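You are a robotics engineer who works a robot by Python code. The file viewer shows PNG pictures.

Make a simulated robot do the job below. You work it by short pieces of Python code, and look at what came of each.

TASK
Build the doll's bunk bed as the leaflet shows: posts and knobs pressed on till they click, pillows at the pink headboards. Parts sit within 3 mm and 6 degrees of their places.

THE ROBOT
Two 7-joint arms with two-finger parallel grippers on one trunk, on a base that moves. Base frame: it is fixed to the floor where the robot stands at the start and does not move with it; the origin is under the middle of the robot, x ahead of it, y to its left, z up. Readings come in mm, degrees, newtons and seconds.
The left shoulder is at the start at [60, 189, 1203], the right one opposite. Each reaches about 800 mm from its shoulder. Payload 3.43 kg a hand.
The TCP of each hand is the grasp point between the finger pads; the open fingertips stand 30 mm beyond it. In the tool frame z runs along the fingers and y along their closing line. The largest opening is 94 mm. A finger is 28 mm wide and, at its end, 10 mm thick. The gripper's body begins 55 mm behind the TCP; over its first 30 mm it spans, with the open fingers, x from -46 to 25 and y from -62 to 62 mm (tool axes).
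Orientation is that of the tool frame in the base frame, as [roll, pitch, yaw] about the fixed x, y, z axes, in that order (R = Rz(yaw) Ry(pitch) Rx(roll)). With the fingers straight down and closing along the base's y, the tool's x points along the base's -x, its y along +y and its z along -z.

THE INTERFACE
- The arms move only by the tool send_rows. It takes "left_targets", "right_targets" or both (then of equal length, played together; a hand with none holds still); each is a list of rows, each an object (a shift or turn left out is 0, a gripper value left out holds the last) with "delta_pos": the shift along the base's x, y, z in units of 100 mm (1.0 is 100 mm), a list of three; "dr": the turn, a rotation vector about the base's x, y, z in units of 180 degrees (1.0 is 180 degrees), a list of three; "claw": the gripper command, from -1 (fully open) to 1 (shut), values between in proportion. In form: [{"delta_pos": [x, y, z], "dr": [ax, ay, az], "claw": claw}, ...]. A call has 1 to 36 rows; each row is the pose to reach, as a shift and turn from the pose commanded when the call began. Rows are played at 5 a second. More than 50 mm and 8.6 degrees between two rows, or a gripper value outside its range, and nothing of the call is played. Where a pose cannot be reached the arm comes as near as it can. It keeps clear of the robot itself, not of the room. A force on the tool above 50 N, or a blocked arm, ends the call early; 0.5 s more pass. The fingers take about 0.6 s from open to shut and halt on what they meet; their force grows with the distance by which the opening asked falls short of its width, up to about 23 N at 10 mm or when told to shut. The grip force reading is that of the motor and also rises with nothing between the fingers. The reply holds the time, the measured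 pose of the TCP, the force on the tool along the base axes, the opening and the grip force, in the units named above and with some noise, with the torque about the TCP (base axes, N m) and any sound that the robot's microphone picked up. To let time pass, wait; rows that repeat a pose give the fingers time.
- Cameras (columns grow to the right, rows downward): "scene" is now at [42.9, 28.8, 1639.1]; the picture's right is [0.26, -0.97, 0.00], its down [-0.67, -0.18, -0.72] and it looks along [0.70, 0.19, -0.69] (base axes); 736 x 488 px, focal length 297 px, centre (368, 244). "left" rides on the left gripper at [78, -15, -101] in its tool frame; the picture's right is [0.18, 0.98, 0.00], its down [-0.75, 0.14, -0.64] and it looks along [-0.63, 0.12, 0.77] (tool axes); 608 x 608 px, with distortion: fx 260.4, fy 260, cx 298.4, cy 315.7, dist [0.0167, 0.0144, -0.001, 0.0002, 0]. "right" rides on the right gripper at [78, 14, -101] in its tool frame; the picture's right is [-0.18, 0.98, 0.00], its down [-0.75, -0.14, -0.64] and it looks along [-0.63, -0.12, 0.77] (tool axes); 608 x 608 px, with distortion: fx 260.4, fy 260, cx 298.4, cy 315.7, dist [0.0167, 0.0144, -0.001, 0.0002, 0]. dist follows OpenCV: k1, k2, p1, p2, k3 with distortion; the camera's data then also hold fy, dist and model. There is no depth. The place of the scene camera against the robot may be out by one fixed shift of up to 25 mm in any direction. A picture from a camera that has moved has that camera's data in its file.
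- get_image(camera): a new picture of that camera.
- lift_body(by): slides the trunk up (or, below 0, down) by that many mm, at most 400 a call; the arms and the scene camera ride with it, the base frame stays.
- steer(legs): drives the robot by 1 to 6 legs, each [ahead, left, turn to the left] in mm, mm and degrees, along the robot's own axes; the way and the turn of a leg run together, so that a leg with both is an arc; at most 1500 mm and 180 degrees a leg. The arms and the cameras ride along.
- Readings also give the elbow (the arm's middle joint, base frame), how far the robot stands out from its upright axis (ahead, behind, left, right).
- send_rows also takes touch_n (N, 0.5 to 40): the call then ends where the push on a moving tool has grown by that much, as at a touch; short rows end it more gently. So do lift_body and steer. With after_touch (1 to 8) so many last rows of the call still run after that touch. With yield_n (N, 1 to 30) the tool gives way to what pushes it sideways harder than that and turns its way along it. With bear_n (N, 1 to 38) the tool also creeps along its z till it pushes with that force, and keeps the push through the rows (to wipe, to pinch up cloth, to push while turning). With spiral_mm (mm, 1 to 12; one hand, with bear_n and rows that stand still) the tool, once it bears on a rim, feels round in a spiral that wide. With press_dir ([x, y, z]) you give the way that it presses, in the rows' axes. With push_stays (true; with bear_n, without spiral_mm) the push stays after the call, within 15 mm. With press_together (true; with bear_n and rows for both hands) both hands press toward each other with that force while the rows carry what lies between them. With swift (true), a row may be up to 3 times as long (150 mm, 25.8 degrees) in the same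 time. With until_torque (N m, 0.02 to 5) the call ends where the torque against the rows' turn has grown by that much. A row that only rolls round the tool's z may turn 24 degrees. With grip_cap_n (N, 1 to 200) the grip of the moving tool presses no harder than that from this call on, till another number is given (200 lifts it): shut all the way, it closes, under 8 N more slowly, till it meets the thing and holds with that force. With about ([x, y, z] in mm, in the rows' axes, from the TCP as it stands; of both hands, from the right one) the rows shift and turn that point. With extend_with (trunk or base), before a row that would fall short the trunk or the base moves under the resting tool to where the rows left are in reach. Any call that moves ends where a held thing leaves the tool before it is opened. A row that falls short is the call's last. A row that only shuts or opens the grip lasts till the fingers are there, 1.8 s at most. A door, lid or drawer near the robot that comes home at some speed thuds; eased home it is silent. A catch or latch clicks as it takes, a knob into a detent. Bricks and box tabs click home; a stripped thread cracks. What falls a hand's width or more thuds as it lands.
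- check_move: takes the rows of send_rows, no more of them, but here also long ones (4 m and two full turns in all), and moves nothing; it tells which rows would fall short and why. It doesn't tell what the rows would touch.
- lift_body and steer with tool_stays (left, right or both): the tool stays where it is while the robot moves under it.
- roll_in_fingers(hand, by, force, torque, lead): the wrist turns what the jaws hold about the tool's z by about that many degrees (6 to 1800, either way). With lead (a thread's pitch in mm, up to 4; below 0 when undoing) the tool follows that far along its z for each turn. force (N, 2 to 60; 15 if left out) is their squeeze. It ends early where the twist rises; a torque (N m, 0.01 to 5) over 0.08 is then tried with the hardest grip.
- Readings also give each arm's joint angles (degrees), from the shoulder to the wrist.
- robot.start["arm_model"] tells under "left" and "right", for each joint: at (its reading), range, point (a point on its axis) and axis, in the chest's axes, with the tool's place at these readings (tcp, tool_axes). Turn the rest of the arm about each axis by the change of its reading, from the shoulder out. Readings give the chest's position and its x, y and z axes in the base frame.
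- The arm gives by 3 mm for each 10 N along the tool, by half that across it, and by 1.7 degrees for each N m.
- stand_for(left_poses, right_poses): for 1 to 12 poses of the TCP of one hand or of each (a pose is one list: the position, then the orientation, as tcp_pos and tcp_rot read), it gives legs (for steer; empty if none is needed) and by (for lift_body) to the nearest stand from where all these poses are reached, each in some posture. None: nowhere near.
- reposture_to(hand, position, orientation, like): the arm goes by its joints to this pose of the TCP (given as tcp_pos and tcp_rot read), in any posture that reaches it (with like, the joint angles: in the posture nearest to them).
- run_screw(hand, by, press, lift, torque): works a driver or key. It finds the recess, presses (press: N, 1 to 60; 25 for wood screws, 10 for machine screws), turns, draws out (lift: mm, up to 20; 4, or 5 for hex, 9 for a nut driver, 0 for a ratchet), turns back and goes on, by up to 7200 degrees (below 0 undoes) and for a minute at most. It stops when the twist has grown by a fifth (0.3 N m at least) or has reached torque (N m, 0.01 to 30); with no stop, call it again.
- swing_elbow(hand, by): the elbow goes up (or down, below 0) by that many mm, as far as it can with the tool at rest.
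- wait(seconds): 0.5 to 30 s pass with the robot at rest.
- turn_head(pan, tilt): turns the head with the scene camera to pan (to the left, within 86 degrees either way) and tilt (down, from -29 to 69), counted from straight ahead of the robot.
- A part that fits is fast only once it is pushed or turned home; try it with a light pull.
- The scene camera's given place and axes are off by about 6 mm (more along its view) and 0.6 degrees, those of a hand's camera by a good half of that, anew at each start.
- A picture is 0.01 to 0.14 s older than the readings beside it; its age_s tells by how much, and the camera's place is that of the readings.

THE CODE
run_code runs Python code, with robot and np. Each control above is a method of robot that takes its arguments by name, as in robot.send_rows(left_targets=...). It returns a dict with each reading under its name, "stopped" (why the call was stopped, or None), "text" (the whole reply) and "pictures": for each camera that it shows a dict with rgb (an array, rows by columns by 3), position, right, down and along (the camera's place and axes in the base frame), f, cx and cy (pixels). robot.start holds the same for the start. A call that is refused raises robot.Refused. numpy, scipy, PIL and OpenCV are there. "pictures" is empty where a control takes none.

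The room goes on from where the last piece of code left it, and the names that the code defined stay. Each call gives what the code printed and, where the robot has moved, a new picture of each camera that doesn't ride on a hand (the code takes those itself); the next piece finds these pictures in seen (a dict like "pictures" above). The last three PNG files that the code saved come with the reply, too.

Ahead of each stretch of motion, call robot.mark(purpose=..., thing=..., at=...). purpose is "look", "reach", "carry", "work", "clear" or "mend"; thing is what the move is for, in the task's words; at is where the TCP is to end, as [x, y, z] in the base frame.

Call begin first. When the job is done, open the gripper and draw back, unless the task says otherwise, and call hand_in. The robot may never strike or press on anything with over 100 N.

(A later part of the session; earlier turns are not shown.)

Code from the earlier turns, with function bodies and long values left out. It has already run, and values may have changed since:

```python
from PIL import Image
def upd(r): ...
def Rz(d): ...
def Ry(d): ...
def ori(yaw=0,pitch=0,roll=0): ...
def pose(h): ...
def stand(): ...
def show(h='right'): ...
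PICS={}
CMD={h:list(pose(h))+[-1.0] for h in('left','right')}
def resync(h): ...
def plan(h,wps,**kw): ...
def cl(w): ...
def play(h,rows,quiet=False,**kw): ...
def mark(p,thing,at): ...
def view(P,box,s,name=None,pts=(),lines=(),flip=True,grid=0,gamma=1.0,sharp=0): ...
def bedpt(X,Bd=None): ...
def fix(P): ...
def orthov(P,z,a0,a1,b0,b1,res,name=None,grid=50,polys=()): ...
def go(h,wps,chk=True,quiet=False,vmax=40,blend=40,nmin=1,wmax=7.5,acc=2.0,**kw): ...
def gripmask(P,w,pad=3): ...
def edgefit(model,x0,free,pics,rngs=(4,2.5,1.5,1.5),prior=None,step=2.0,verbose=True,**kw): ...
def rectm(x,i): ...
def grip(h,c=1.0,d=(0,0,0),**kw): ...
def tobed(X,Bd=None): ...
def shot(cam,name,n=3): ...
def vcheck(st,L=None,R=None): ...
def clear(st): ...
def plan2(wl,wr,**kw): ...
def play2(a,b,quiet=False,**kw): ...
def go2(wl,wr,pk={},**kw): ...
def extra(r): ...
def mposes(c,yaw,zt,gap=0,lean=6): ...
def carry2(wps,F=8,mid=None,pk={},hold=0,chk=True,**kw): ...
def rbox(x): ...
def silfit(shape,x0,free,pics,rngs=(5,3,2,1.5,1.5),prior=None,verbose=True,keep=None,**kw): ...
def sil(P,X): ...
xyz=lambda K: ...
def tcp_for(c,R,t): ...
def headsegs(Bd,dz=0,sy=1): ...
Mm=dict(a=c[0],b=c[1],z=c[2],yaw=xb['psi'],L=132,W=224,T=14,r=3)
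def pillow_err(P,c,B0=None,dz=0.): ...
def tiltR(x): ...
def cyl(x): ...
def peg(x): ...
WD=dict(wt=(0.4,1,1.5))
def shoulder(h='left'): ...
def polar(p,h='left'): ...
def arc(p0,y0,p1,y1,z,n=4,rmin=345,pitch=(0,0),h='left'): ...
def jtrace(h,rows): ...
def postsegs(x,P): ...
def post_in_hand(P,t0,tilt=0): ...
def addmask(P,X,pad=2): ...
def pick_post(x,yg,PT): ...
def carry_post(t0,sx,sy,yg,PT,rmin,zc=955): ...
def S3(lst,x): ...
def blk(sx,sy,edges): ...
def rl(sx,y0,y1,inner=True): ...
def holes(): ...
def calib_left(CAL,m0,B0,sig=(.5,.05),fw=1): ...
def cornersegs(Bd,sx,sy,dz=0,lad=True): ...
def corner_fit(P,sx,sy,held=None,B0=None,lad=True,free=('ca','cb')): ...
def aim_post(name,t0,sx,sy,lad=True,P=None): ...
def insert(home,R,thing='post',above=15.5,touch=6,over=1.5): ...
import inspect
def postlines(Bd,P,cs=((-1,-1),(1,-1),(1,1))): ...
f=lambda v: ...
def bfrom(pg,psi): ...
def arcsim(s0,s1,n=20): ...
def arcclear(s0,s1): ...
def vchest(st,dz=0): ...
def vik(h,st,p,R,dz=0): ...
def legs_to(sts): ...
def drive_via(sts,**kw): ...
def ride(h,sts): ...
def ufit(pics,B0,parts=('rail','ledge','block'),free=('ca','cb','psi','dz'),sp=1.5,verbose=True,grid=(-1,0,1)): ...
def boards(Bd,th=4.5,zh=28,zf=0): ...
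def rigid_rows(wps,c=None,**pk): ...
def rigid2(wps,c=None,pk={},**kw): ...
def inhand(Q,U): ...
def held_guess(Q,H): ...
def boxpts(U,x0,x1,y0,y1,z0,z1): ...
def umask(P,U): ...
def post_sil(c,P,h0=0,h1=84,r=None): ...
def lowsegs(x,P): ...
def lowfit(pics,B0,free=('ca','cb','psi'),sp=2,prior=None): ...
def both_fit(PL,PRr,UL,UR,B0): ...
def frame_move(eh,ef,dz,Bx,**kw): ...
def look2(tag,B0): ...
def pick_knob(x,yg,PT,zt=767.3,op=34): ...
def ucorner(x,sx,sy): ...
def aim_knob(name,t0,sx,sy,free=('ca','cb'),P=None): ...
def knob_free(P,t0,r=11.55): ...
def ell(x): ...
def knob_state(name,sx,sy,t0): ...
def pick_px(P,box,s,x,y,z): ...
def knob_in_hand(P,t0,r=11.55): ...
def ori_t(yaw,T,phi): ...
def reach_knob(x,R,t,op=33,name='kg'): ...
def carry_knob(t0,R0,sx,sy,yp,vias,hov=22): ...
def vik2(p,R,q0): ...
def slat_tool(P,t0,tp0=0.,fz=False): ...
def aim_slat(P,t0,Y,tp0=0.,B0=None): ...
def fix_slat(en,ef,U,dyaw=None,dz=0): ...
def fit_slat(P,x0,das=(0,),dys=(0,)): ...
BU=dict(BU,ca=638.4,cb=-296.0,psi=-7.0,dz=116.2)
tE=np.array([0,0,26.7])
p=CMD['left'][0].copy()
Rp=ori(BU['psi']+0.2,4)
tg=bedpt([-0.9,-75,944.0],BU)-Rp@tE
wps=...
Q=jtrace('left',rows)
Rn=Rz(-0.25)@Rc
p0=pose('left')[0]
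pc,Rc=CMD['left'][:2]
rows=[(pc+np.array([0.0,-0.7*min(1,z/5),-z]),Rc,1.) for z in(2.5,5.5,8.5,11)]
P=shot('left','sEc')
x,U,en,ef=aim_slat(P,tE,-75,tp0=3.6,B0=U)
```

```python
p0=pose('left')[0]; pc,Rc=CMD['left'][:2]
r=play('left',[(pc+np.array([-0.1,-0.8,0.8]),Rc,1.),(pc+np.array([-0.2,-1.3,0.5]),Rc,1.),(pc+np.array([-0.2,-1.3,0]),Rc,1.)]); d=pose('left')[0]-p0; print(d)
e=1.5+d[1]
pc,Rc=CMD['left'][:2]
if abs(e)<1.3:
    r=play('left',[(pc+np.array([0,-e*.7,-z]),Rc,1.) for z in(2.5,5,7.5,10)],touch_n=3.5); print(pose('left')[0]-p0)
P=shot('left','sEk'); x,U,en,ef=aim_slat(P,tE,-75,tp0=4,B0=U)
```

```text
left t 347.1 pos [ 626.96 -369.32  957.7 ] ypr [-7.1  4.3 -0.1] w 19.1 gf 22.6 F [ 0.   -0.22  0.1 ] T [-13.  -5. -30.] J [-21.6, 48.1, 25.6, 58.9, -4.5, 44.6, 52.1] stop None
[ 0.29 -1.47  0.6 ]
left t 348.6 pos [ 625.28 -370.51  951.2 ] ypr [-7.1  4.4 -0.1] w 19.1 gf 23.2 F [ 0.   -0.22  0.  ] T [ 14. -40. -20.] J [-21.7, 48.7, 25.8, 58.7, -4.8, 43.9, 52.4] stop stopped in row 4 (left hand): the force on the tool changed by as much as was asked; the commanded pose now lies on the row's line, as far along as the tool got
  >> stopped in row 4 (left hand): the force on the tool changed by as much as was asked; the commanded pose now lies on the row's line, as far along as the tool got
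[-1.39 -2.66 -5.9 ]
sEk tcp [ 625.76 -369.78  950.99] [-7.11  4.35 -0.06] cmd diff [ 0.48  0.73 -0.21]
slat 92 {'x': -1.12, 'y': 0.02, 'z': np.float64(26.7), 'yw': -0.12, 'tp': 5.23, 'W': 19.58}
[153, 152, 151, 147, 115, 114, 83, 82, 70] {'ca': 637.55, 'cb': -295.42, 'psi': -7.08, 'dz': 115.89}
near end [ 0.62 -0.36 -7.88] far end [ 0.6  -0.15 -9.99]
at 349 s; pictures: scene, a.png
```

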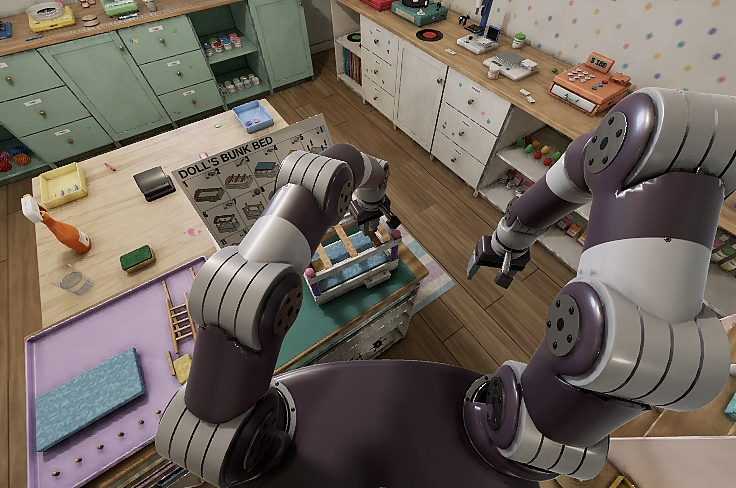

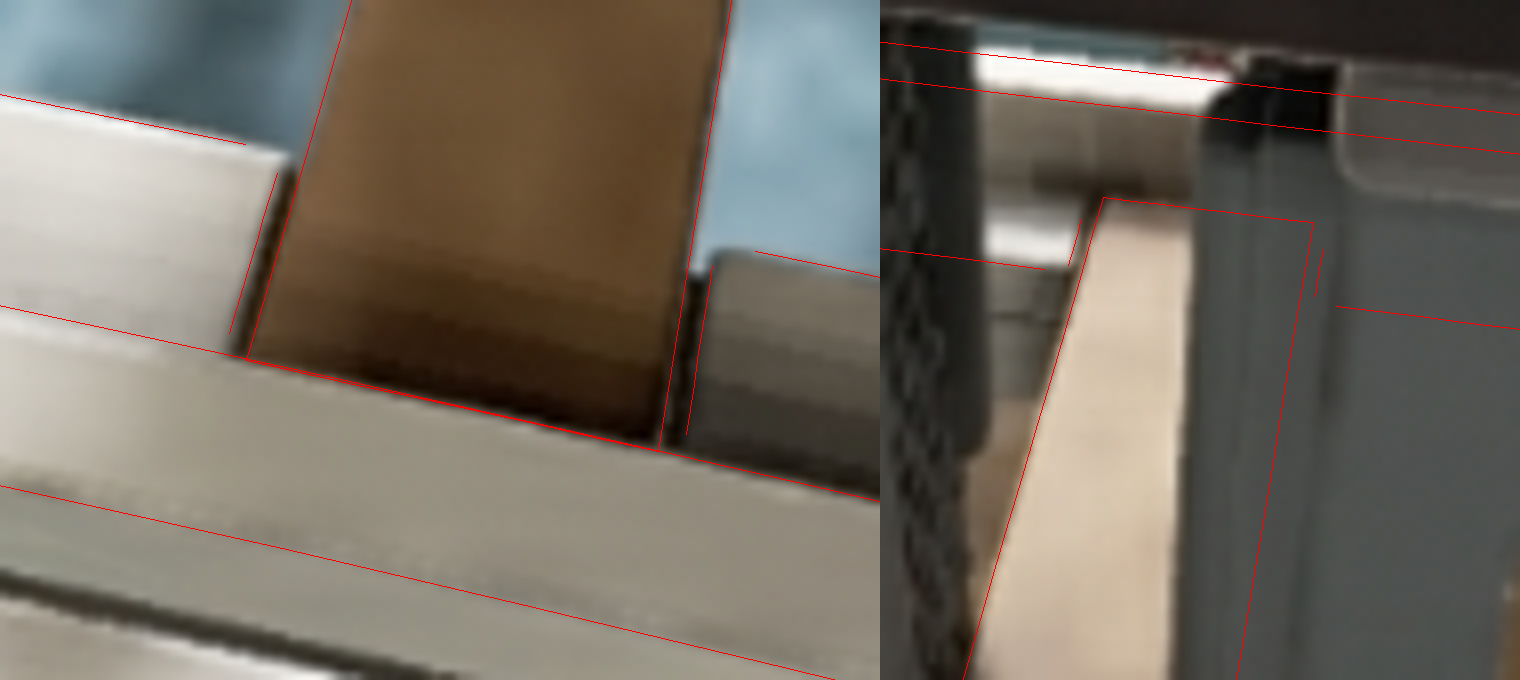

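```python
p=CMD['left'][0].copy()
mark('clear','slat',p+[0,0,70])
r=grip('left',cl(30),quiet=True)
r=go('left',[(p+[0,0,45],None),(p+[6,25,76],None)],vmax=35,blend=15)
P=shot('left','slats3')
U=ufit([P],BU,parts=('rail','ledge','block'),free=('ca','cb','psi','dz'))
for Y in(75,0,-75):
    c=bedpt([0,Y,U['zl']+U['dz']],U); x=edgefit(lambda x,i:[s for k,s in enumerate(rectm(x,i)) if k%2==0],dict(a=c[0],b=c[1],z=c[2],yaw=U['psi'],L=120,W=20),['b','yaw'],[P],rngs=(3,2,1.5),verbose=False,**WD); print(Y,tobed(xyz(x),U)[:2],round(x['yaw']-U['psi'],2))
view(P,(0,204,608,604),2.2,'a.png',gamma=.9)
```

```text
left t 350.5 pos [ 632.14 -344.96 1024.7 ] ypr [-7.2  4.3 -0.1] w 30.0 gf 0.0 F [0.44 0.45 0.1 ] T [ 18.  14. -50.] J [-19.4, 36.9, 25.7, 66.0, -4.1, 48.3, 49.4] stop None
slats3 tcp [ 632.14 -344.79 1024.59] [-7.11  4.34 -0.13] cmd diff [ 0.86  0.72 -2.61]
[392, 391, 390, 388, 381, 378, 365, 361, 255] {'ca': 638.55, 'cb': -296.37, 'psi': -7.03, 'dz': 115.67}
75 [ 0.01 74.9 ] 0.37
0 [ 0.07 -0.61] 0.08
-75 [  0.01 -75.1 ] -0.17
at 350 s; pictures: scene, a.png
```

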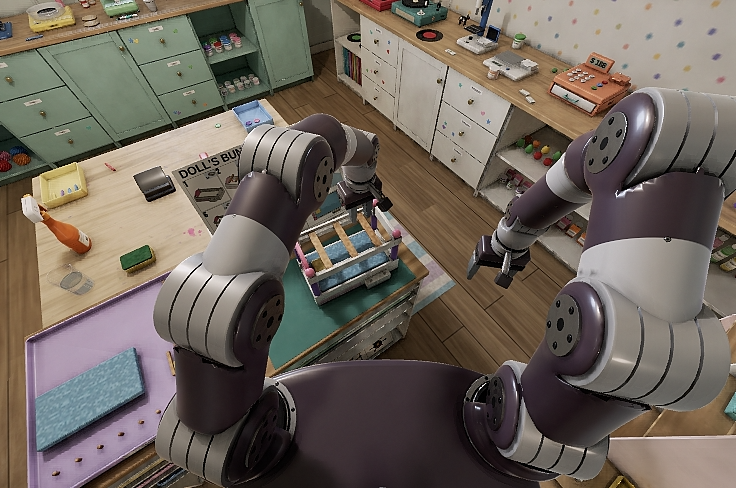

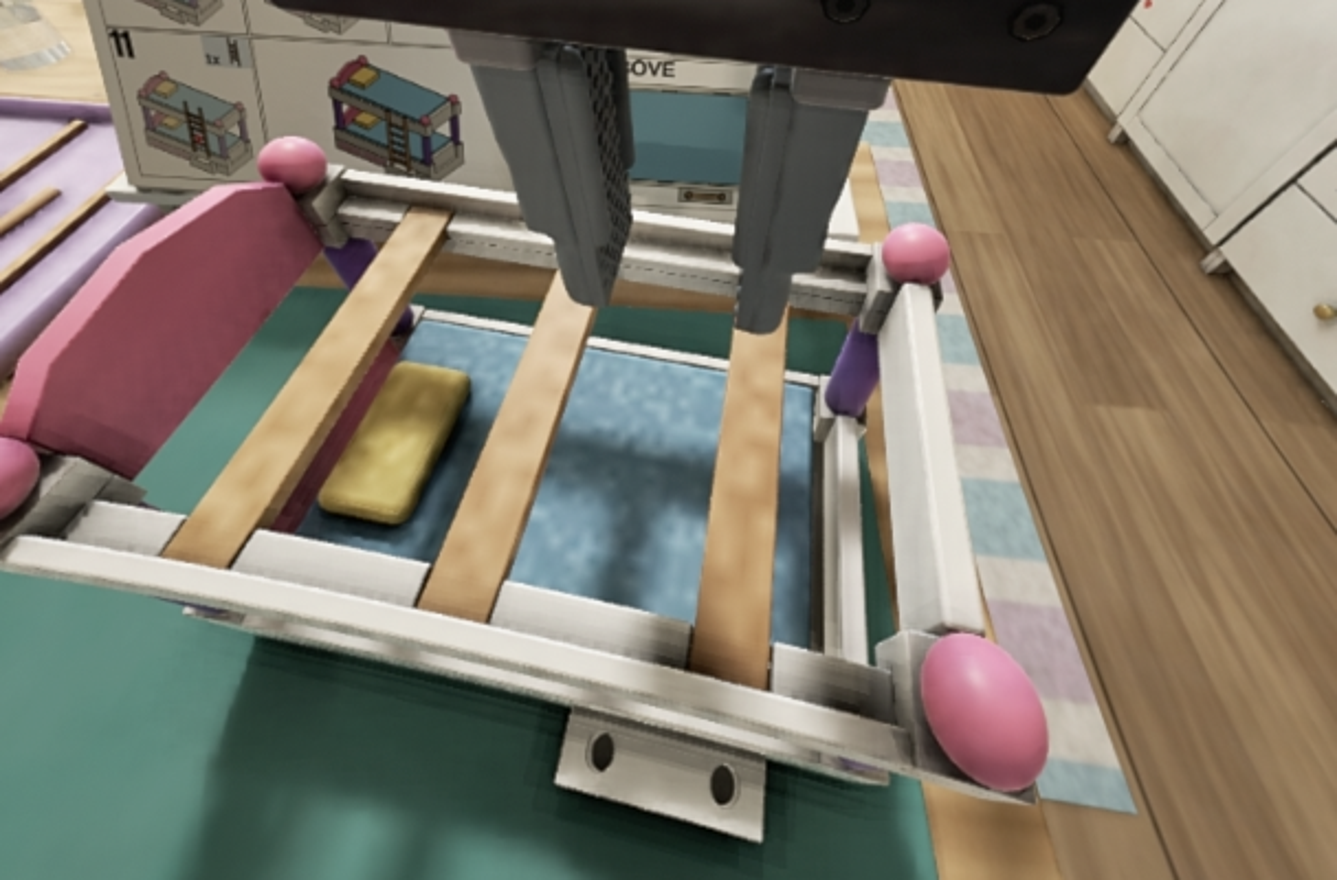

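```python
BU=dict(U)
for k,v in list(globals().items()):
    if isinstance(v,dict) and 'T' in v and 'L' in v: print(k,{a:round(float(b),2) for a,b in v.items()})
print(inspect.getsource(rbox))
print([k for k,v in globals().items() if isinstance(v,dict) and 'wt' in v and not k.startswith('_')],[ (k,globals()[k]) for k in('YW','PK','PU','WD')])
ims=[orthov(fix(PICS[k]),793,600,800,290,590,.5,grid=20) for k in('sFh','k2h','ufL','ufR','k3h','post4h')]
w,h=ims[0].size; im=Image.new('RGB',(w*3,h*2))
for i,t in enumerate(ims): im.paste(t,(w*(i%3),h*(i//3)))
im.save('a.png')
```

```text
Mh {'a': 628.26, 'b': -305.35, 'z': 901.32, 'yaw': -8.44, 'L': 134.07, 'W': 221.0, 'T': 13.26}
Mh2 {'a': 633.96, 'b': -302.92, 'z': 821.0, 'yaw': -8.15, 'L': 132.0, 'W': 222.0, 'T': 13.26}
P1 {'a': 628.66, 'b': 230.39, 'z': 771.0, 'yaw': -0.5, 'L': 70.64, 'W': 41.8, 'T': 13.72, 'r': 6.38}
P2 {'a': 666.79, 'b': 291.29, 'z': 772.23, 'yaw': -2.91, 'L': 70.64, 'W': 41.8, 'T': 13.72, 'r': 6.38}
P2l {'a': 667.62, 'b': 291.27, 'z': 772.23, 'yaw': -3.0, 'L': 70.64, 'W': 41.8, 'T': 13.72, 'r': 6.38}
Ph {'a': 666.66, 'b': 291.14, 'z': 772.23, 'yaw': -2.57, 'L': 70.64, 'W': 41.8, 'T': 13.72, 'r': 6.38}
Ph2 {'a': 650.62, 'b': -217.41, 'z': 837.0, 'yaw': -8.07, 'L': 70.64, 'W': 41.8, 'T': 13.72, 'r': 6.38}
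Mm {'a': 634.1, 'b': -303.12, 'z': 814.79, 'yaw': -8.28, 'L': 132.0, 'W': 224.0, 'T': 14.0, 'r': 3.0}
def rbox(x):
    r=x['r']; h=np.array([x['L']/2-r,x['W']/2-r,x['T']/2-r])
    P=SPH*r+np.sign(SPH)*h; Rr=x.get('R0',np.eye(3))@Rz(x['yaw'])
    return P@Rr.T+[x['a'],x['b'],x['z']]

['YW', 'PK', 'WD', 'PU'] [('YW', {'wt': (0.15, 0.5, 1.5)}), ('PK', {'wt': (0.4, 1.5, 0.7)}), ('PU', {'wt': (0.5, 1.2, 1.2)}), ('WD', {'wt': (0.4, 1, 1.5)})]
at 350 s; pictures: a.png
```

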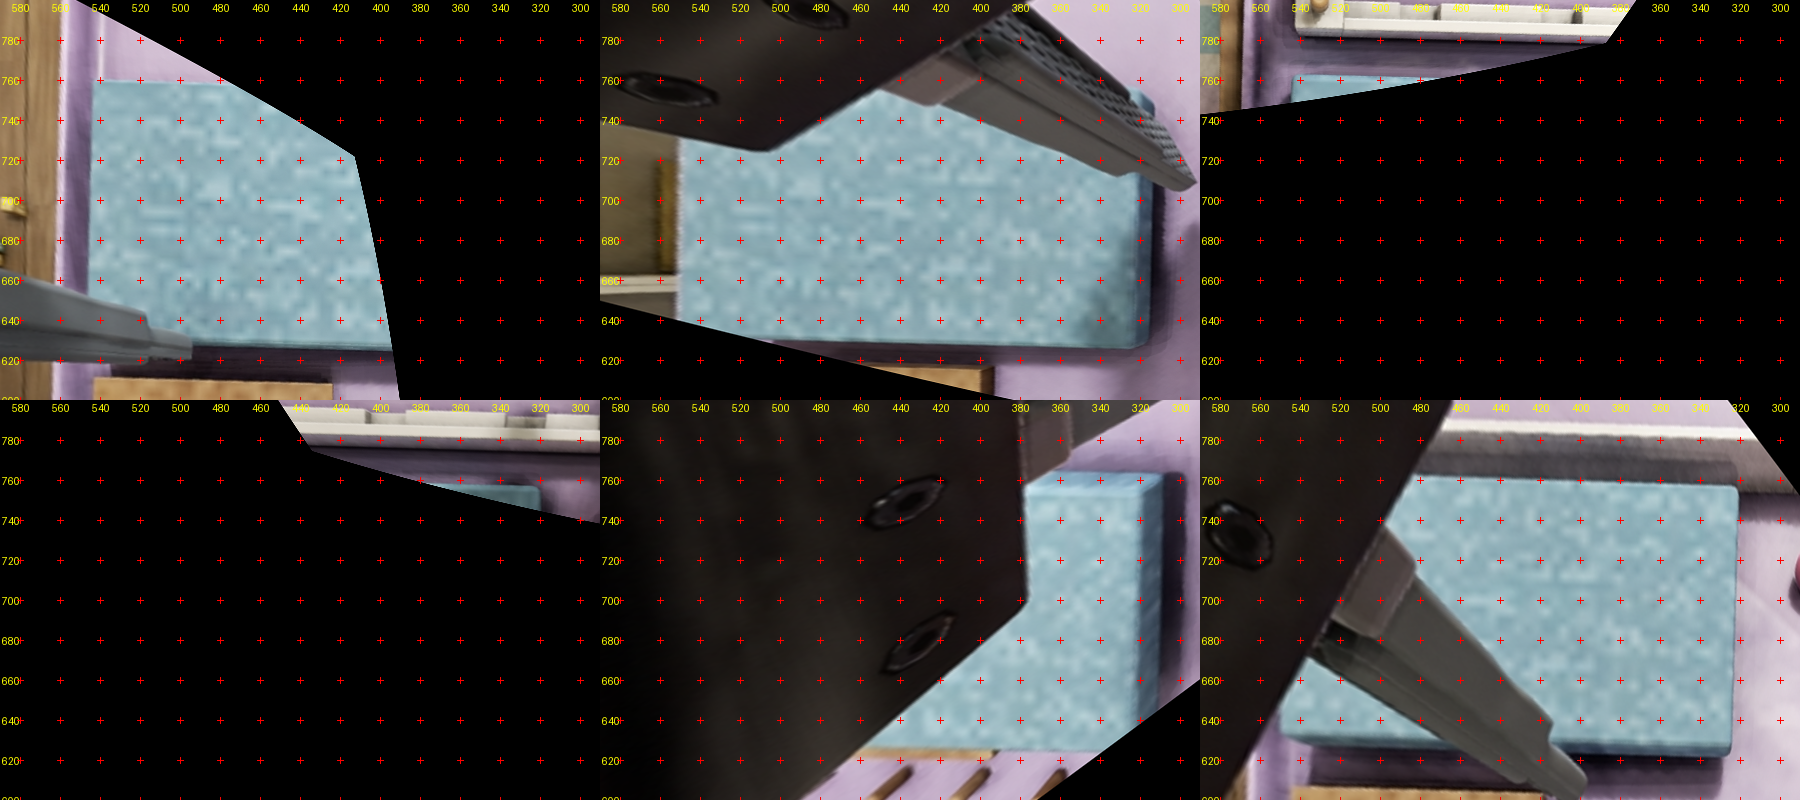

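```python
Qs=[]
for k in('sFh','sFg','k2h','k3h','post4h','post3h','k1h'):
    Q=fix(PICS[k]); 
    if Q.get('mask') is None: gripmask(Q,38)
    Qs.append(Q)
BLU=dict(wt=(0.4,1.5,1.0))
M2=silfit(rbox,dict(Mm,a=693.5,b=433.5,z=786.,yaw=-1.3),['a','b','z','yaw'],Qs,rngs=(6,4,2.5,1.5),**BLU)
M2f=silfit(rbox,M2,['a','b','z','yaw','L','W','T'],Qs,rngs=(2.5,1.5),**BLU)
(pl,Rl),(pr,Rr)=mposes([M2['a'],M2['b']],M2['yaw'],M2['z']+7-10,6)
for st in[(162,612,-41),(158,600,-42),(165,620,-38)]:
    print(st,clear(st),vik('left',st,pl,Rl),vik('right',st,pr,Rr))
(ql,Ql),(qr,Qr)=mposes([BU['ca'],BU['cb']],BU['psi'],936.5,0)
for st in[(172,-54,-50),(168,-60,-45),(170,-68,-36)]:
    for dz in(0,80,120):
        print(st,clear(st),dz,vik('left',st,ql,Ql,dz),vik('right',st,qr,Qr,dz),'carry',vik('left',st,ql+[0,0,45],Ql,dz)[:2])
```

```text
{'a': 694.2, 'b': 433.61, 'z': 787.13, 'yaw': -1.56} n 416 med 0.35
{'a': 693.96, 'b': 434.59, 'z': 787.45, 'yaw': -1.51, 'L': 131.0, 'W': 225.24, 'T': 16.1} n 438 med 0.28
(162, 612, -41) (26, 659) (array([ 10.,  94.,  -8.,  44.,   4.,  55., -63.]), np.float64(0.0), 529) (array([-42.,  76.,  15.,  48.,  -0.,  37.,   3.]), np.float64(0.0), 524)
(158, 600, -42) (30, 646) (array([ 13.,  87.,   6.,  38.,   4.,  54., -65.]), np.float64(0.0), 523) (array([-44.,  78.,  13.,  46.,  -1.,  39.,   4.]), np.float64(0.0), 532)
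(165, 620, -38) (25, 671) (array([  6.,  97., -12.,  44.,   4.,  55., -62.]), np.float64(5.4), 540) (array([-39.,  72.,  18.,  52.,  -0.,  34.,   3.]), np.float64(0.0), 511)
(172, -54, -50) (15, 24) 0 (array([ 10.,  50.,  19.,  64.,   4.,  52., -60.]), np.float64(0.0), 487) (array([-43.,  46.,  22.,  69.,  -0.,  41.,   0.]), np.float64(0.0), 497) carry (array([ 10.,  51.,   4.,  74.,   4.,  55., -59.]), np.float64(0.0))
(172, -54, -50) (15, 24) 80 (array([ 10.,  61.,  20.,  59.,   5.,  46., -60.]), np.float64(0.0), 487) (array([-43.,  57.,  23.,  63.,  -0.,  34.,   0.]), np.float64(0.0), 497) carry (array([ 10.,  55.,  20.,  62.,   4.,  49., -60.]), np.float64(0.0))
(172, -54, -50) (15, 24) 120 (array([ 10.,  68.,  19.,  55.,   5.,  44., -60.]), np.float64(0.0), 487) (array([-43.,  63.,  22.,  59.,  -0.,  32.,   0.]), np.float64(0.0), 497) carry (array([ 10.,  60.,  20.,  59.,   5.,  46., -60.]), np.float64(0.0))
(168, -60, -45) (19, 32) 0 (array([  5.,  54.,  16.,  60.,   4.,  55., -59.]), np.float64(0.0), 501) (array([-40.,  43.,  23.,  72.,  -0.,  39.,   2.]), np.float64(0.0), 484) carry (array([  5.,  61., -12.,  80.,   4.,  55., -59.]), np.float64(4.0))
(168, -60, -45) (19, 32) 80 (array([  5.,  65.,  17.,  54.,   4.,  49., -60.]), np.float64(0.0), 501) (array([-39.,  54.,  25.,  67.,  -0.,  32.,   2.]), np.float64(0.0), 484) carry (array([  5.,  58.,  17.,  58.,   4.,  52., -60.]), np.float64(0.0))
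(168, -60, -45) (19, 32) 120 (array([  5.,  71.,  16.,  50.,   5.,  47., -60.]), np.float64(0.0), 501) (array([-39.,  60.,  25.,  63.,  -0.,  29.,   2.]), np.float64(0.0), 484) carry (array([  5.,  64.,  17.,  55.,   4.,  49., -60.]), np.float64(0.0))
(170, -68, -36) (22, 49) 0 (array([ -5.,  70., -12.,  71.,   4.,  55., -59.]), np.float64(4.7), 523) (array([-33.,  37.,  27.,  80.,  -1.,  33.,   4.]), np.float64(0.0), 451) carry (array([ -5.,  63., -12.,  76.,   4.,  55., -59.]), np.float64(12.6))
(170, -68, -36) (22, 49) 80 (array([ -5.,  71.,  12.,  47.,   4.,  55., -59.]), np.float64(0.0), 523) (array([-33.,  48.,  29.,  74.,  -1.,  26.,   5.]), np.float64(0.0), 451) carry (array([ -5.,  75., -12.,  66.,   4.,  55., -59.]), np.float64(0.1))
(170, -68, -36) (22, 49) 120 (array([ -5.,  79.,  10.,  43.,   4.,  54., -59.]), np.float64(0.0), 523) (array([-33.,  54.,  30.,  70.,  -1.,  23.,   5.]), np.float64(0.0), 451) carry (array([ -5.,  71.,  12.,  48.,   4.,  55., -59.]), np.float64(0.0))
at 350 s; pictures: none, as the robot has not moved
```

```python
SM=(162,604,-43); arcclear(stand(),SM); print(ride('left',[SM])); print(ride('right',[SM]))
(pl,Rl),(pr,Rr)=mposes([M2['a'],M2['b']],M2['yaw'],785,7)
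print(vik('left',SM,pl,Rl),vik('right',SM,pr,Rr),vik('left',SM,pl+[0,0,70],Rl))
vcheck(SM,L=[(pl+[0,0,70],Rl),(pl,Rl)],R=[(pr+[0,0,70],Rr),(pr,Rr)])
```

```text
[172. -69. -35.] -> [162 604 -43] min clear [22 52] end [ 25 649]
[[ 610. -194. 1025.]
 [ 593.  -42. 1025.]
 [ 582.  111. 1025.]
 [ 577.  263. 1025.]]
[[ 295. -337.  999.]
 [ 273. -173.  999.]
 [ 258.   -9.  999.]
 [ 248.  156.  999.]]
(array([ 13.,  85.,   8.,  39.,   4.,  53., -64.]), np.float64(0.0), 520) (array([-45.,  78.,  14.,  47.,  -0.,  39.,   4.]), np.float64(0.0), 530) (array([ 13.,  71.,  12.,  48.,   4.,  54., -64.]), np.float64(0.0), 520)
(162, 604, -43) every row is in reach
at 350 s; pictures: scene
```

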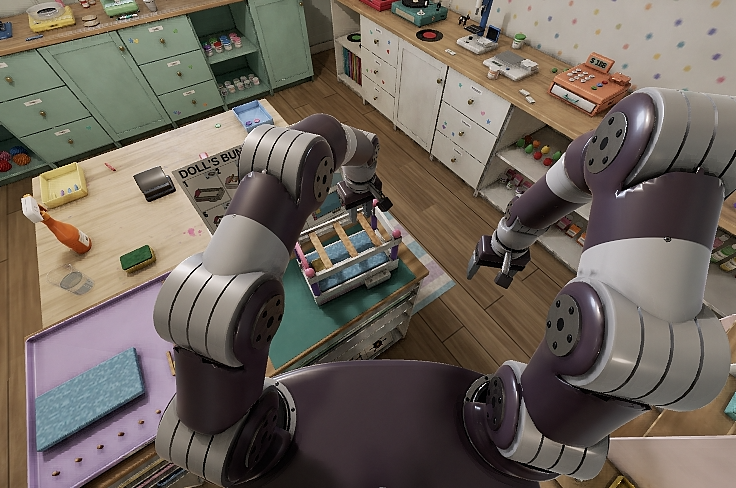

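```python
mark('reach','mattress',pl)
r=drive_via([SM])
wl=[(np.array([700,370,975.]),Rz(-1.5)@Ry(2)@ori(-58),1.0),(pl+[0,0,62],Rl,1.0)]
wr=[(np.array([450,330,965.]),ori(-22,2),cl(66)),(pr+[0,0,62],Rr,cl(66))]
a,b=plan2(wl,wr,vmax=45,wmax=8); jtrace('left',a); jtrace('right',b); print(min(np.linalg.norm(x[0]-y[0]) for x,y in zip(a,b)))
r=go2(wl,wr,pk=dict(vmax=45,wmax=8))
PL=shot('left','m2L'); PRr=shot('right','m2R')
ML=silfit(rbox,dict(M2,T=15.),['a','b','yaw'],[PL],rngs=(6,4,2.5,1.5),**BLU); MR=silfit(rbox,dict(M2,T=15.),['a','b','yaw'],[PRr],rngs=(6,4,2.5,1.5),**BLU)
ims=[view(Q,(0,154,608,608),1.55,lines=[sil(Q,rbox(M))]) for Q,M in((PL,ML),(PRr,MR))]
im=Image.new('RGB',(1884,703)); im.paste(ims[0],(0,0)); im.paste(ims[1],(942,0)); im.save('a.png')
```

```text
stand [149.49 597.7  -43.  ] t 354.3 None
J6 47.0 55.0 J5 4.0 J7 -65.0 45.0 J1 -18.0 14.0 err 0.0 n 13
J6 19.0 43.0 J5 1.0 J7 -3.0 10.0 J1 -45.0 12.0 err 0.0 n 13
174.19999999998848
left t 358.1 pos [779.59 432.29 873.4 ] ypr [-91.3  -0.1  -6.4] w 0.1 gf 18.1 F [ 0.19 -0.53  0.4 ] T [ 0.  0. 10.] J [13.9, 76.2, 7.5, 46.2, 3.4, 55.7, -64.3] stop None
right t 358.1 pos [605.5  438.83 878.4 ] ypr [-1.7  2.9 -0.2] w 66.0 gf 0.1 F [0.35 0.72 0.1 ] T [-9.  4.  0.] J [-45.1, 70.5, 10.2, 53.9, -0.6, 42.5, 4.4] stop None
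m2L tcp [779.47 432.66 873.54] [-91.34  -0.11  -6.4 ] cmd diff [-0.7   1.39 -3.46]
m2R tcp [605.64 438.39 878.61] [-1.8   2.85 -0.23] cmd diff [-0.4   2.39  1.61]
{'a': 694.02, 'b': 432.38, 'yaw': -1.71} n 103 med 0.21
{'a': 693.04, 'b': 434.14, 'yaw': -1.69} n 88 med 0.13
at 358 s; pictures: scene, a.png
```

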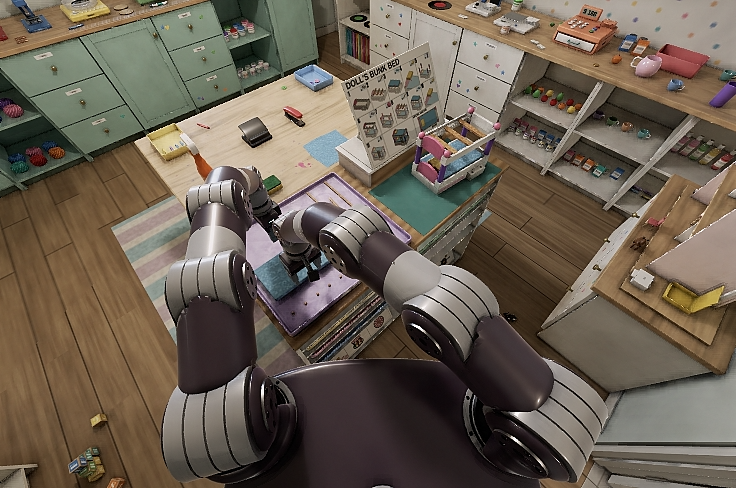

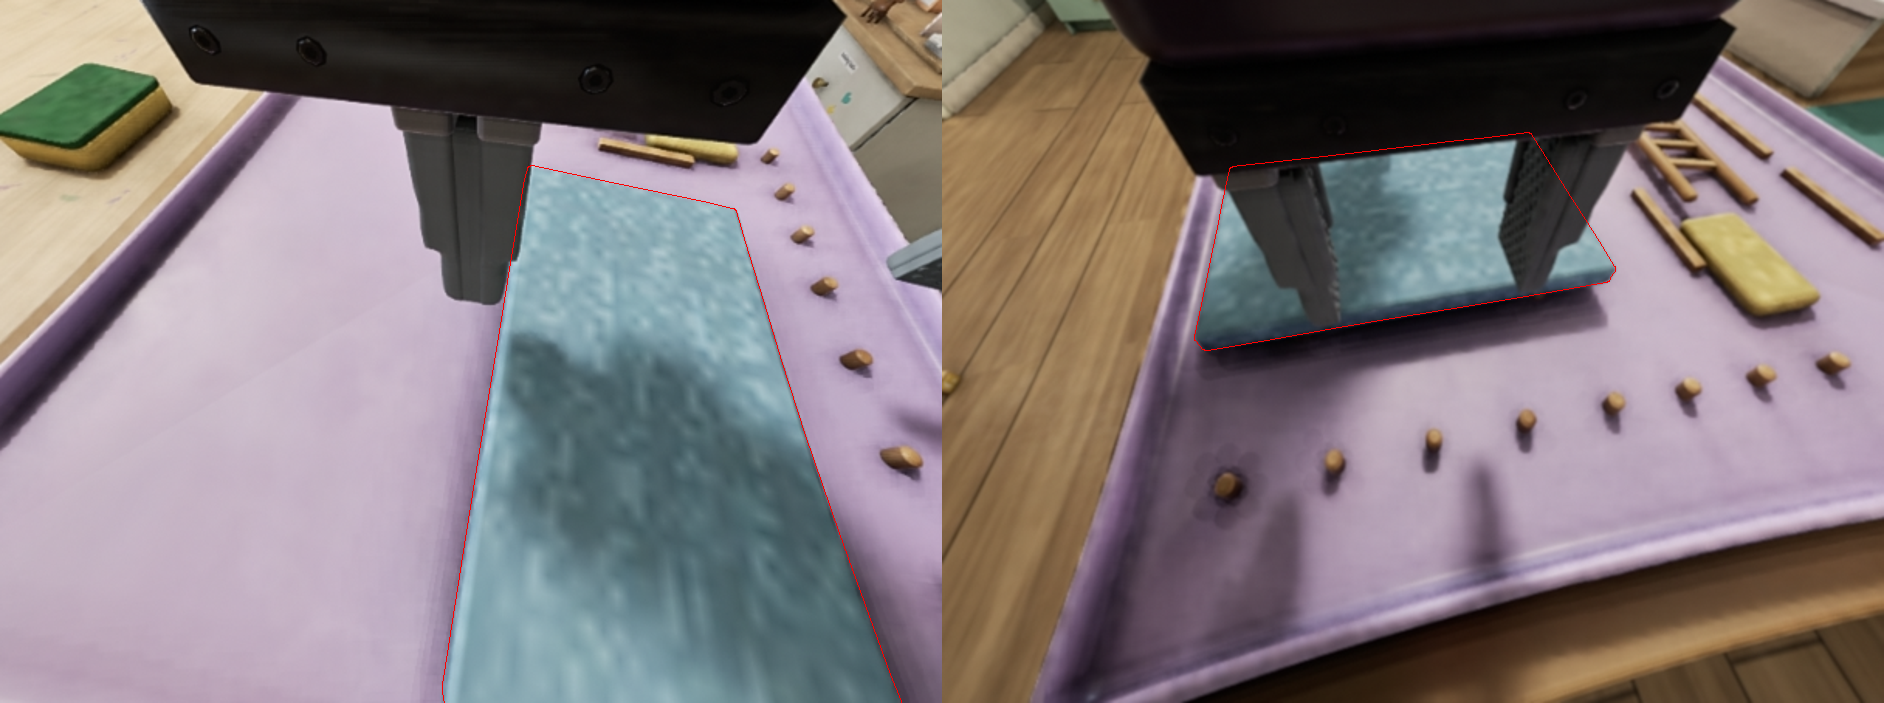

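```python
(pl,Rl),_=mposes([ML['a'],ML['b']+.5],-1.65,786,4,lean=5); _,(pr,Rr)=mposes([MR['a'],MR['b']-.5],-1.65,786,4,lean=5)
print(pl,pr,vik('left',stand(),pl,Rl))
mark('reach','mattress',pl)
r=go2([(pl+[1,0,25],Rl),(pl,Rl)],[(pr+[-1,0,25],Rr),(pr,Rr)],pk=dict(vmax=20,blend=8))
PL=shot('left','m2L2'); PRr=shot('right','m2R2')
ML2=silfit(rbox,dict(ML),['a','b','yaw','z'],[PL],rngs=(4,2.5,1.5),prior=dict(z=1.),**BLU); MR2=silfit(rbox,dict(MR),['a','b','yaw','z'],[PRr],rngs=(4,2.5,1.5),prior=dict(z=1.),**BLU)
for Q,M in((PL,ML2),(PRr,MR2)): print(Rz(-M['yaw'])@(Q['tcpc'][0]-xyz(M)))
ims=[view(Q,(0,154,608,608),1.55,lines=[sil(Q,rbox(M))]) for Q,M in((PL,ML2),(PRr,MR2))]
im=Image.new('RGB',(1884,703)); im.paste(ims[0],(0,0)); im.paste(ims[1],(942,0)); im.save('a.png')
```

```text
[776.98 430.49 816.  ] [607.88 436.09 816.  ] (array([ 13.,  86.,   7.,  38.,   3.,  53., -64.]), np.float64(0.0), 526)
left t 359.4 pos [775.85 433.53 812.6 ] ypr [-91.8  -0.   -5.4] w 0.1 gf 17.6 F [0.26 0.54 0.5 ] T [ 4. 31. 30.] J [13.6, 86.6, 1.3, 45.2, 3.1, 51.5, -64.5] stop None
right t 359.4 pos [608.83 437.45 815.2 ] ypr [-1.7  2.9 -0.2] w 66.0 gf 0.1 F [ 0.63 -0.3   0.3 ] T [-5. 13. 30.] J [-45.0, 82.2, 6.0, 47.4, -0.6, 41.5, 4.3] stop None
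m2L2 tcp [776.14 433.55 812.53] [-91.8    0.    -5.37] cmd diff [-0.85  3.07 -3.47]
m2R2 tcp [608.71 437.28 815.17] [-1.79  2.82 -0.21] cmd diff [ 0.84  1.19 -0.83]
{'a': 693.99, 'b': 441.17, 'yaw': -1.68, 'z': 786.44} n 40 med 0.12
{'a': 693.51, 'b': 433.75, 'yaw': -1.71, 'z': 786.1} n 61 med 0.14
[82.34 -5.2  26.09]
[-84.86   1.    29.07]
at 359 s; pictures: scene, a.png
```

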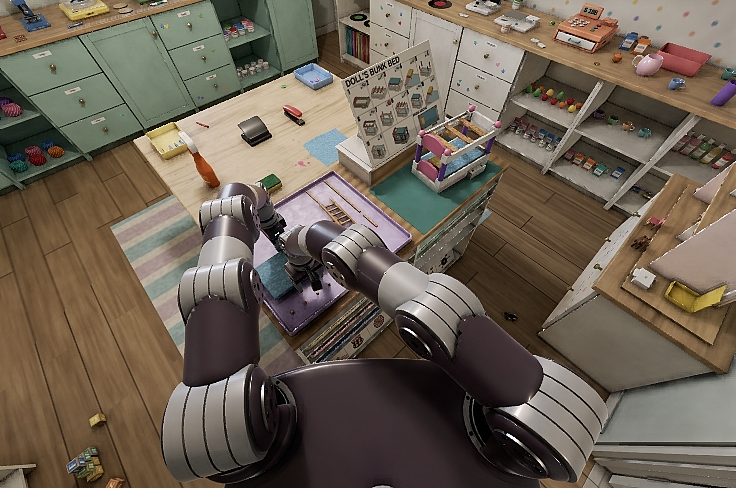

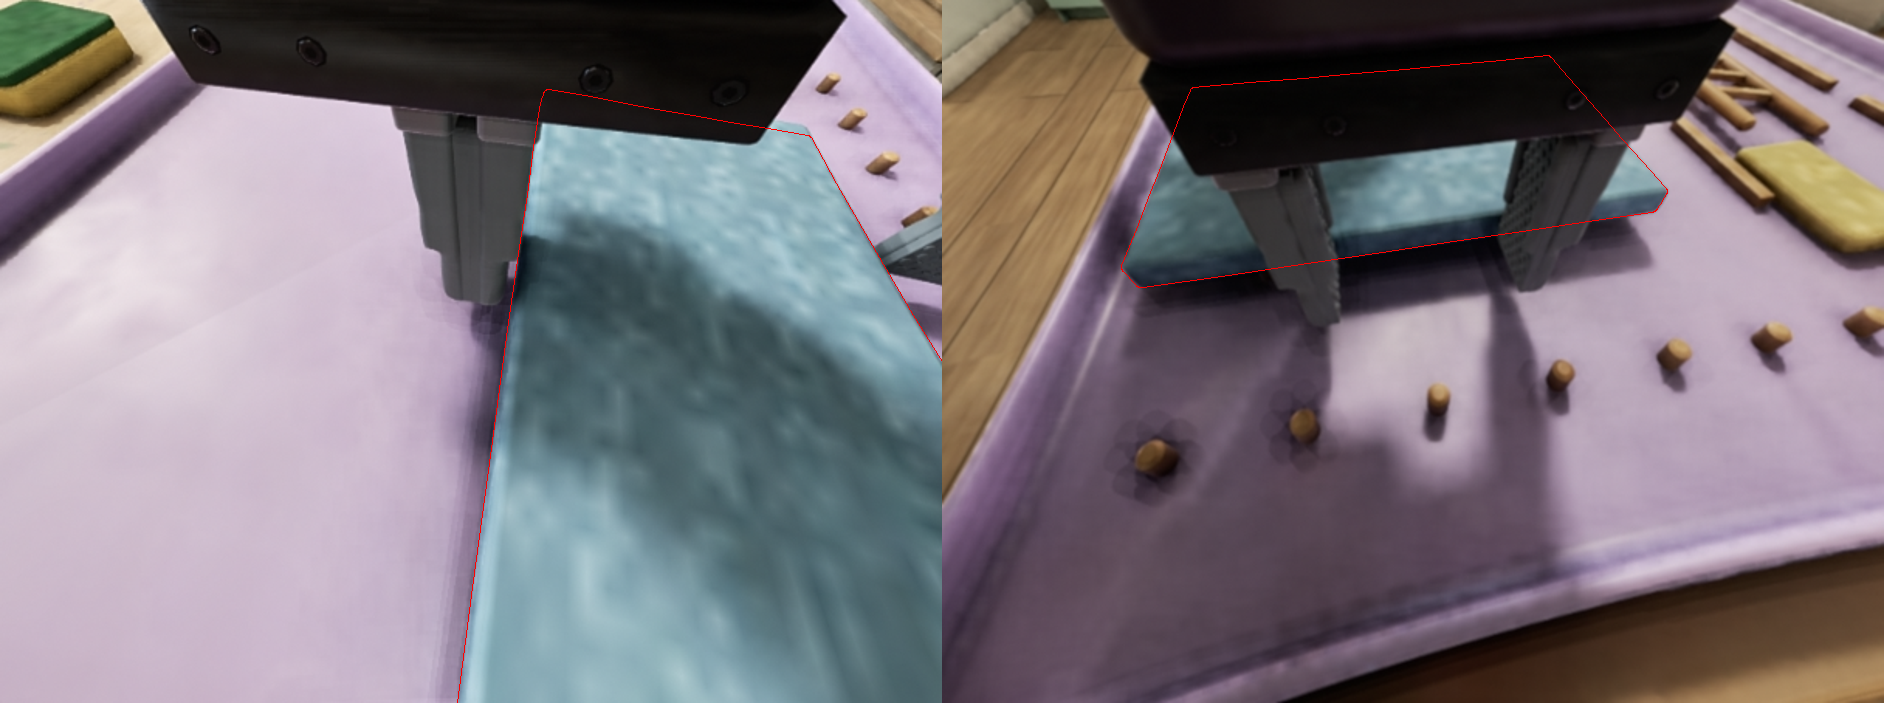

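```python
show('left'); show('right')
pl,Rl_=CMD['left'][:2]; pr,Rr_=CMD['right'][:2]; w=Rz(-1.7)[:,0]
mark('reach','mattress',pose('left')[0]-3*w+[0,0,3])
a=[(pl+[0,-1.2,1.5]-w*1.0,Rl_,1.0),(pl+[0,-2,2.5]-w*3.0,Rl_,1.0)]; b=[(pr+w*1.5,Rr_,cl(66)),(pr+w*3.2,Rr_,cl(66))]
r=play2(a,b)
r=carry2([([0,0,0],0)],F=8,hold=3,chk=False)
print(pose('left')[0]-pose('right')[0])
```

```text
left t 359.4 pos [775.85 433.53 812.6 ] ypr [-91.8  -0.   -5.4] w 0.1 gf 17.6 F [0.26 0.54 0.5 ] T [ 4. 31. 30.] J [13.6, 86.6, 1.3, 45.2, 3.1, 51.5, -64.5] stop None
right t 359.4 pos [608.83 437.45 815.2 ] ypr [-1.7  2.9 -0.2] w 66.0 gf 0.1 F [ 0.63 -0.3   0.3 ] T [-5. 13. 30.] J [-45.0, 82.2, 6.0, 47.4, -0.6, 41.5, 4.3] stop None
left t 360.1 pos [771.79 430.38 817.  ] ypr [-91.9  -0.   -5.3] w 0.1 gf 18.4 F [-0.18  0.09 -0.7 ] T [-13.  -5. -40.] J [13.2, 85.3, 1.9, 46.5, 3.2, 50.9, -64.2] stop None
right t 360.1 pos [611.6  440.44 815.8 ] ypr [-1.7  2.8 -0.2] w 66.0 gf 0.1 F [ 0.59 -0.62  0.4 ] T [13. 27. 10.] J [-45.2, 83.1, 5.3, 46.2, -0.6, 42.5, 4.5] stop None
left t 361.1 pos [771.71 429.31 817.8 ] ypr [-91.8   0.2  -4.6] w 0.1 gf 17.7 F [ 7.38  0.11 -0.2 ] T [   7. -192.   10.] J [13.0, 83.6, 2.9, 48.5, 3.0, 48.9, -63.9] stop None
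right t 361.1 pos [613.06 439.08 813.2 ] ypr [-1.8  2.2 -0.2] w 66.0 gf 0.0 F [-6.71 -0.1  -0.8 ] T [  1. 233. -70.] J [-45.1, 85.0, 4.0, 43.9, -0.5, 44.8, 4.4] stop None
[158.66  -9.77   4.6 ]
at 361 s; pictures: scene
```

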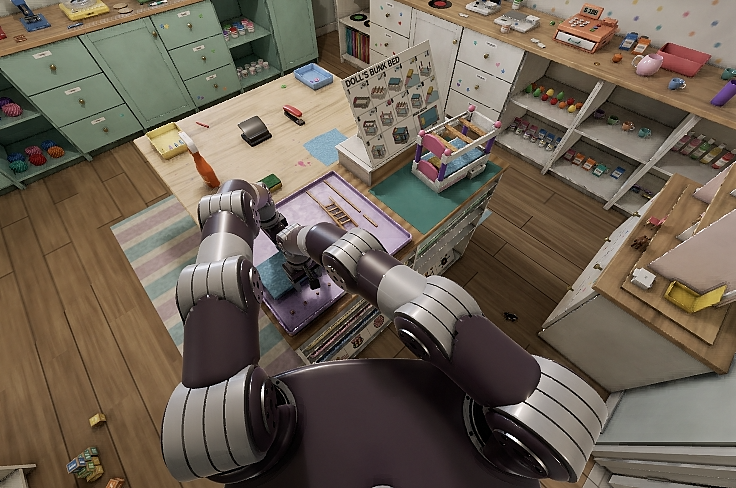

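```python
mark('carry','mattress',pose('left')[0]+[0,0,30])
r=carry2([([-3,0,30],0)],F=8,pk=dict(vmax=12,acc=1))
PL=shot('left','m2L3'); PRr=shot('right','m2R3')
dzl=PL['tcpc'][0][2]-817.8; dzr=PRr['tcpc'][0][2]-813.2
M0=dict(MR2,a=MR2['a']-3,z=786.5+(dzl+dzr)/2)
M3=silfit(rbox,M0,['a','b','yaw','z'],[PL,PRr],rngs=(5,3,2,1.5),**BLU)
for Q in(PL,PRr): print(Rz(-M3['yaw'])@(Q['tcpc'][0]-xyz(M3)))
ims=[view(Q,(0,154,608,608),1.55,lines=[sil(Q,rbox(M3))]) for Q in(PL,PRr)]
im=Image.new('RGB',(1884,703)); im.paste(ims[0],(0,0)); im.paste(ims[1],(942,0)); im.save('a.png')
```

```text
left t 362.4 pos [767.77 429.87 847.7 ] ypr [-91.9   0.2  -4.6] w 0.1 gf 18.4 F [7.6  0.11 0.3 ] T [  16. -197.   10.] J [12.8, 77.1, 4.3, 54.0, 3.0, 48.4, -63.8] stop None
right t 362.4 pos [610.41 439.8  843.5 ] ypr [-2.   2.1 -0.3] w 65.7 gf 0.3 F [-7.26  0.83 -0.8 ] T [-22. 255.  10.] J [-45.1, 78.0, 6.0, 49.8, -0.6, 44.0, 4.6] stop None
m2L3 tcp [767.9  430.13 847.78] [-91.86   0.18  -4.59] cmd diff [0.13 0.26 0.08]
m2R3 tcp [610.24 439.92 843.69] [-1.97  2.07 -0.3 ] cmd diff [-0.16  0.13  0.19]
{'a': 690.72, 'b': 434.11, 'yaw': -2.27, 'z': 815.94} n 109 med 0.25
[77.27 -0.92 31.83]
[-80.65   2.62  27.75]
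at 362 s; pictures: scene, a.png
```

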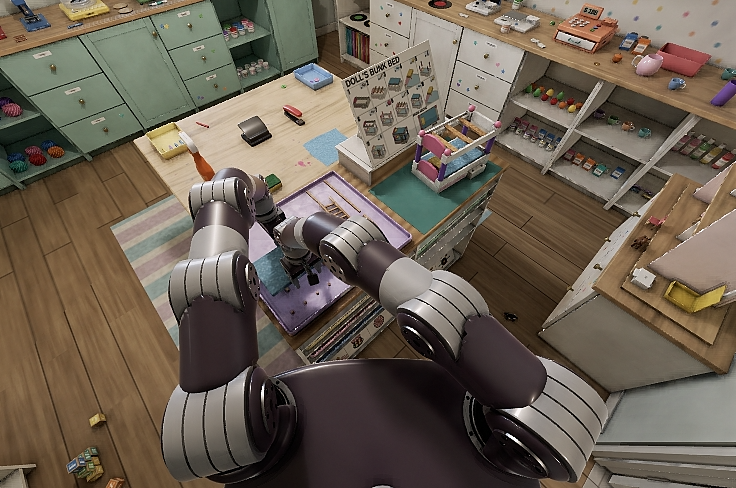

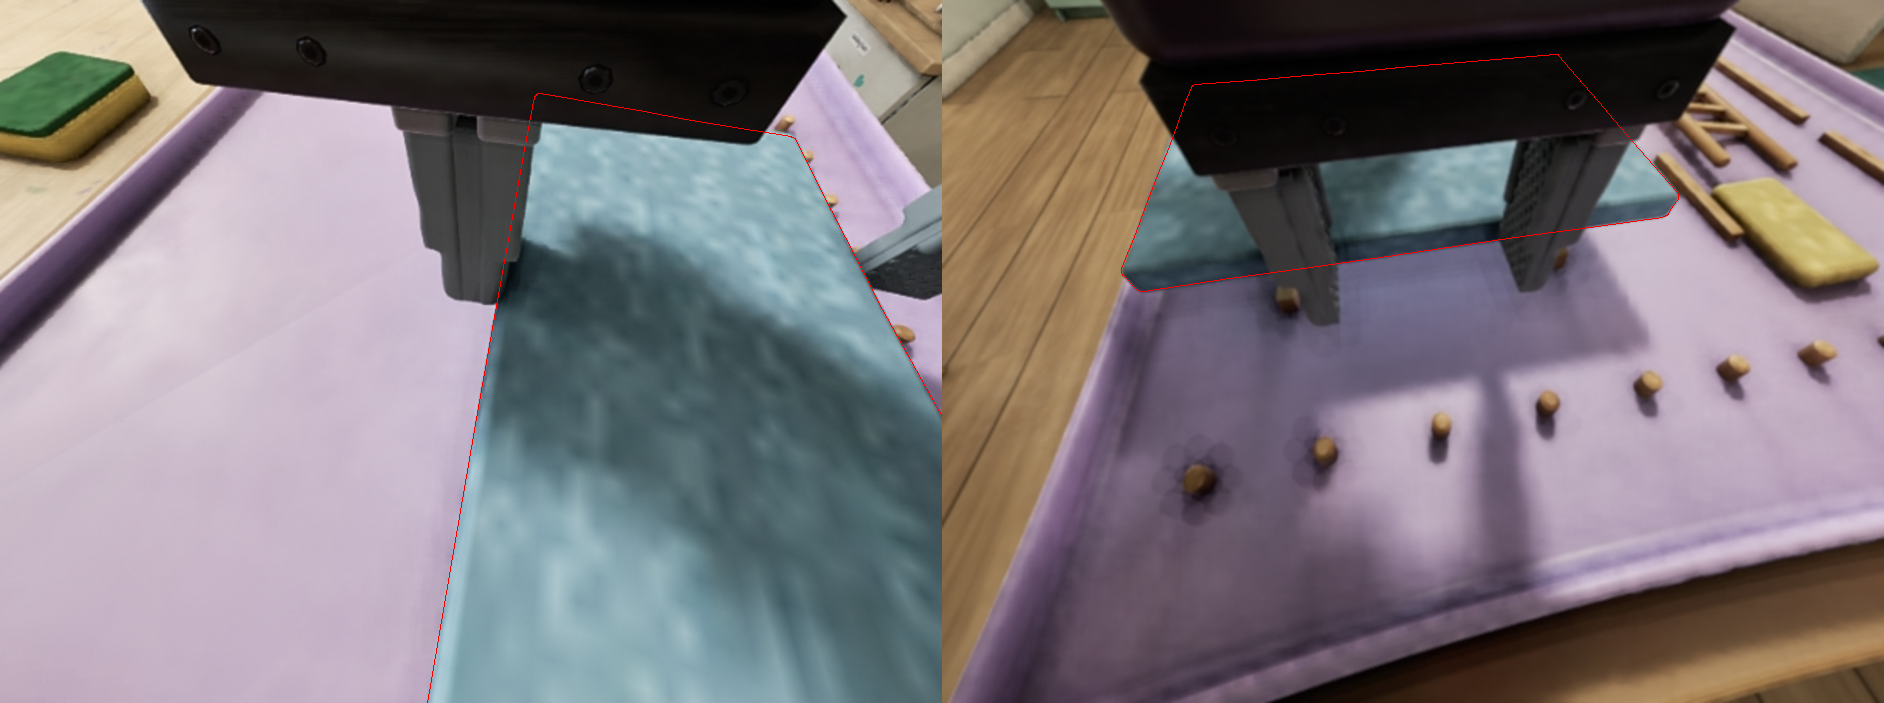

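```python
SB2=(165,-52,-48); s=stand()
rel=Rz(-SB2[2])@(np.array([BU['ca'],BU['cb'],0])-[SB2[0],SB2[1],0]); tgt=Rz(s[2])@rel+[s[0],s[1],0]; dy=BU['psi']-SB2[2]+s[2]-M3['yaw']
d=np.r_[tgt[:2]-xyz(M3)[:2],90]; print(d,dy); arcclear(s,SB2)
mark('carry','mattress',pose('left')[0]+d+[0,0,90])
r=carry2([(d,dy)],F=8,mid=xyz(M3),pk=dict(vmax=25,acc=1.5))
r=upd(robot.lift_body(by=90)); extra(r)
for h in CMD: resync(h); show(h)
print(ride('left',[SB2])); print(ride('right',[SB2]))
PRr=shot('right','m2R4'); view(PRr,(0,154,608,608),1.55,'a.png')
```

```text
[-48.24 -38.67  90.  ] 0.23911959984438935
[149. 598. -43.] -> [165 -52 -48] min clear [20 27] end [22 27]
left t 364.0 pos [719.54 392.38 938.4 ] ypr [-91.4   0.2  -4.9] w 0.1 gf 18.6 F [ 3.61  1.04 -0.8 ] T [   7. -147.  -10.] J [6.6, 59.7, 7.0, 68.1, 3.9, 49.1, -57.7] stop None
right t 364.0 pos [560.72 401.12 934.  ] ypr [-1.6  2.7  0.2] w 65.7 gf 0.4 F [-4.2  -0.42 -0.2 ] T [-15. 107. -40.] J [-40.6, 52.3, 14.0, 74.0, 0.3, 36.7, -1.0] stop None
left t 365.7 pos [ 721.62  390.94 1025.  ] ypr [-91.4   0.1  -5.1] w 0.1 gf 18.5 F [ 2.18  0.61 -0.9 ] T [  6. -80.  10.] J [6.6, 59.8, 6.7, 68.0, 3.9, 49.5, -57.7] stop None
right t 365.7 pos [ 562.04  399.71 1025.2 ] ypr [-1.6  2.6  0.2] w 65.7 gf 0.3 F [-2.9  -0.27  0.3 ] T [-28. 102. -80.] J [-40.6, 52.1, 13.8, 74.2, 0.2, 37.0, -1.0] stop None
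[[ 726.  216. 1025.]
 [ 727.   42. 1025.]
 [ 724. -133. 1025.]
 [ 717. -308. 1025.]]
[[ 567.  229. 1025.]
 [ 568.   57. 1025.]
 [ 565. -114. 1025.]
 [ 559. -285. 1025.]]
m2R4 tcp [ 561.92  399.55 1025.22] [-1.62  2.69  0.2 ] cmd diff [-0.11 -0.16  0.02]
at 366 s; pictures: scene, a.png
```

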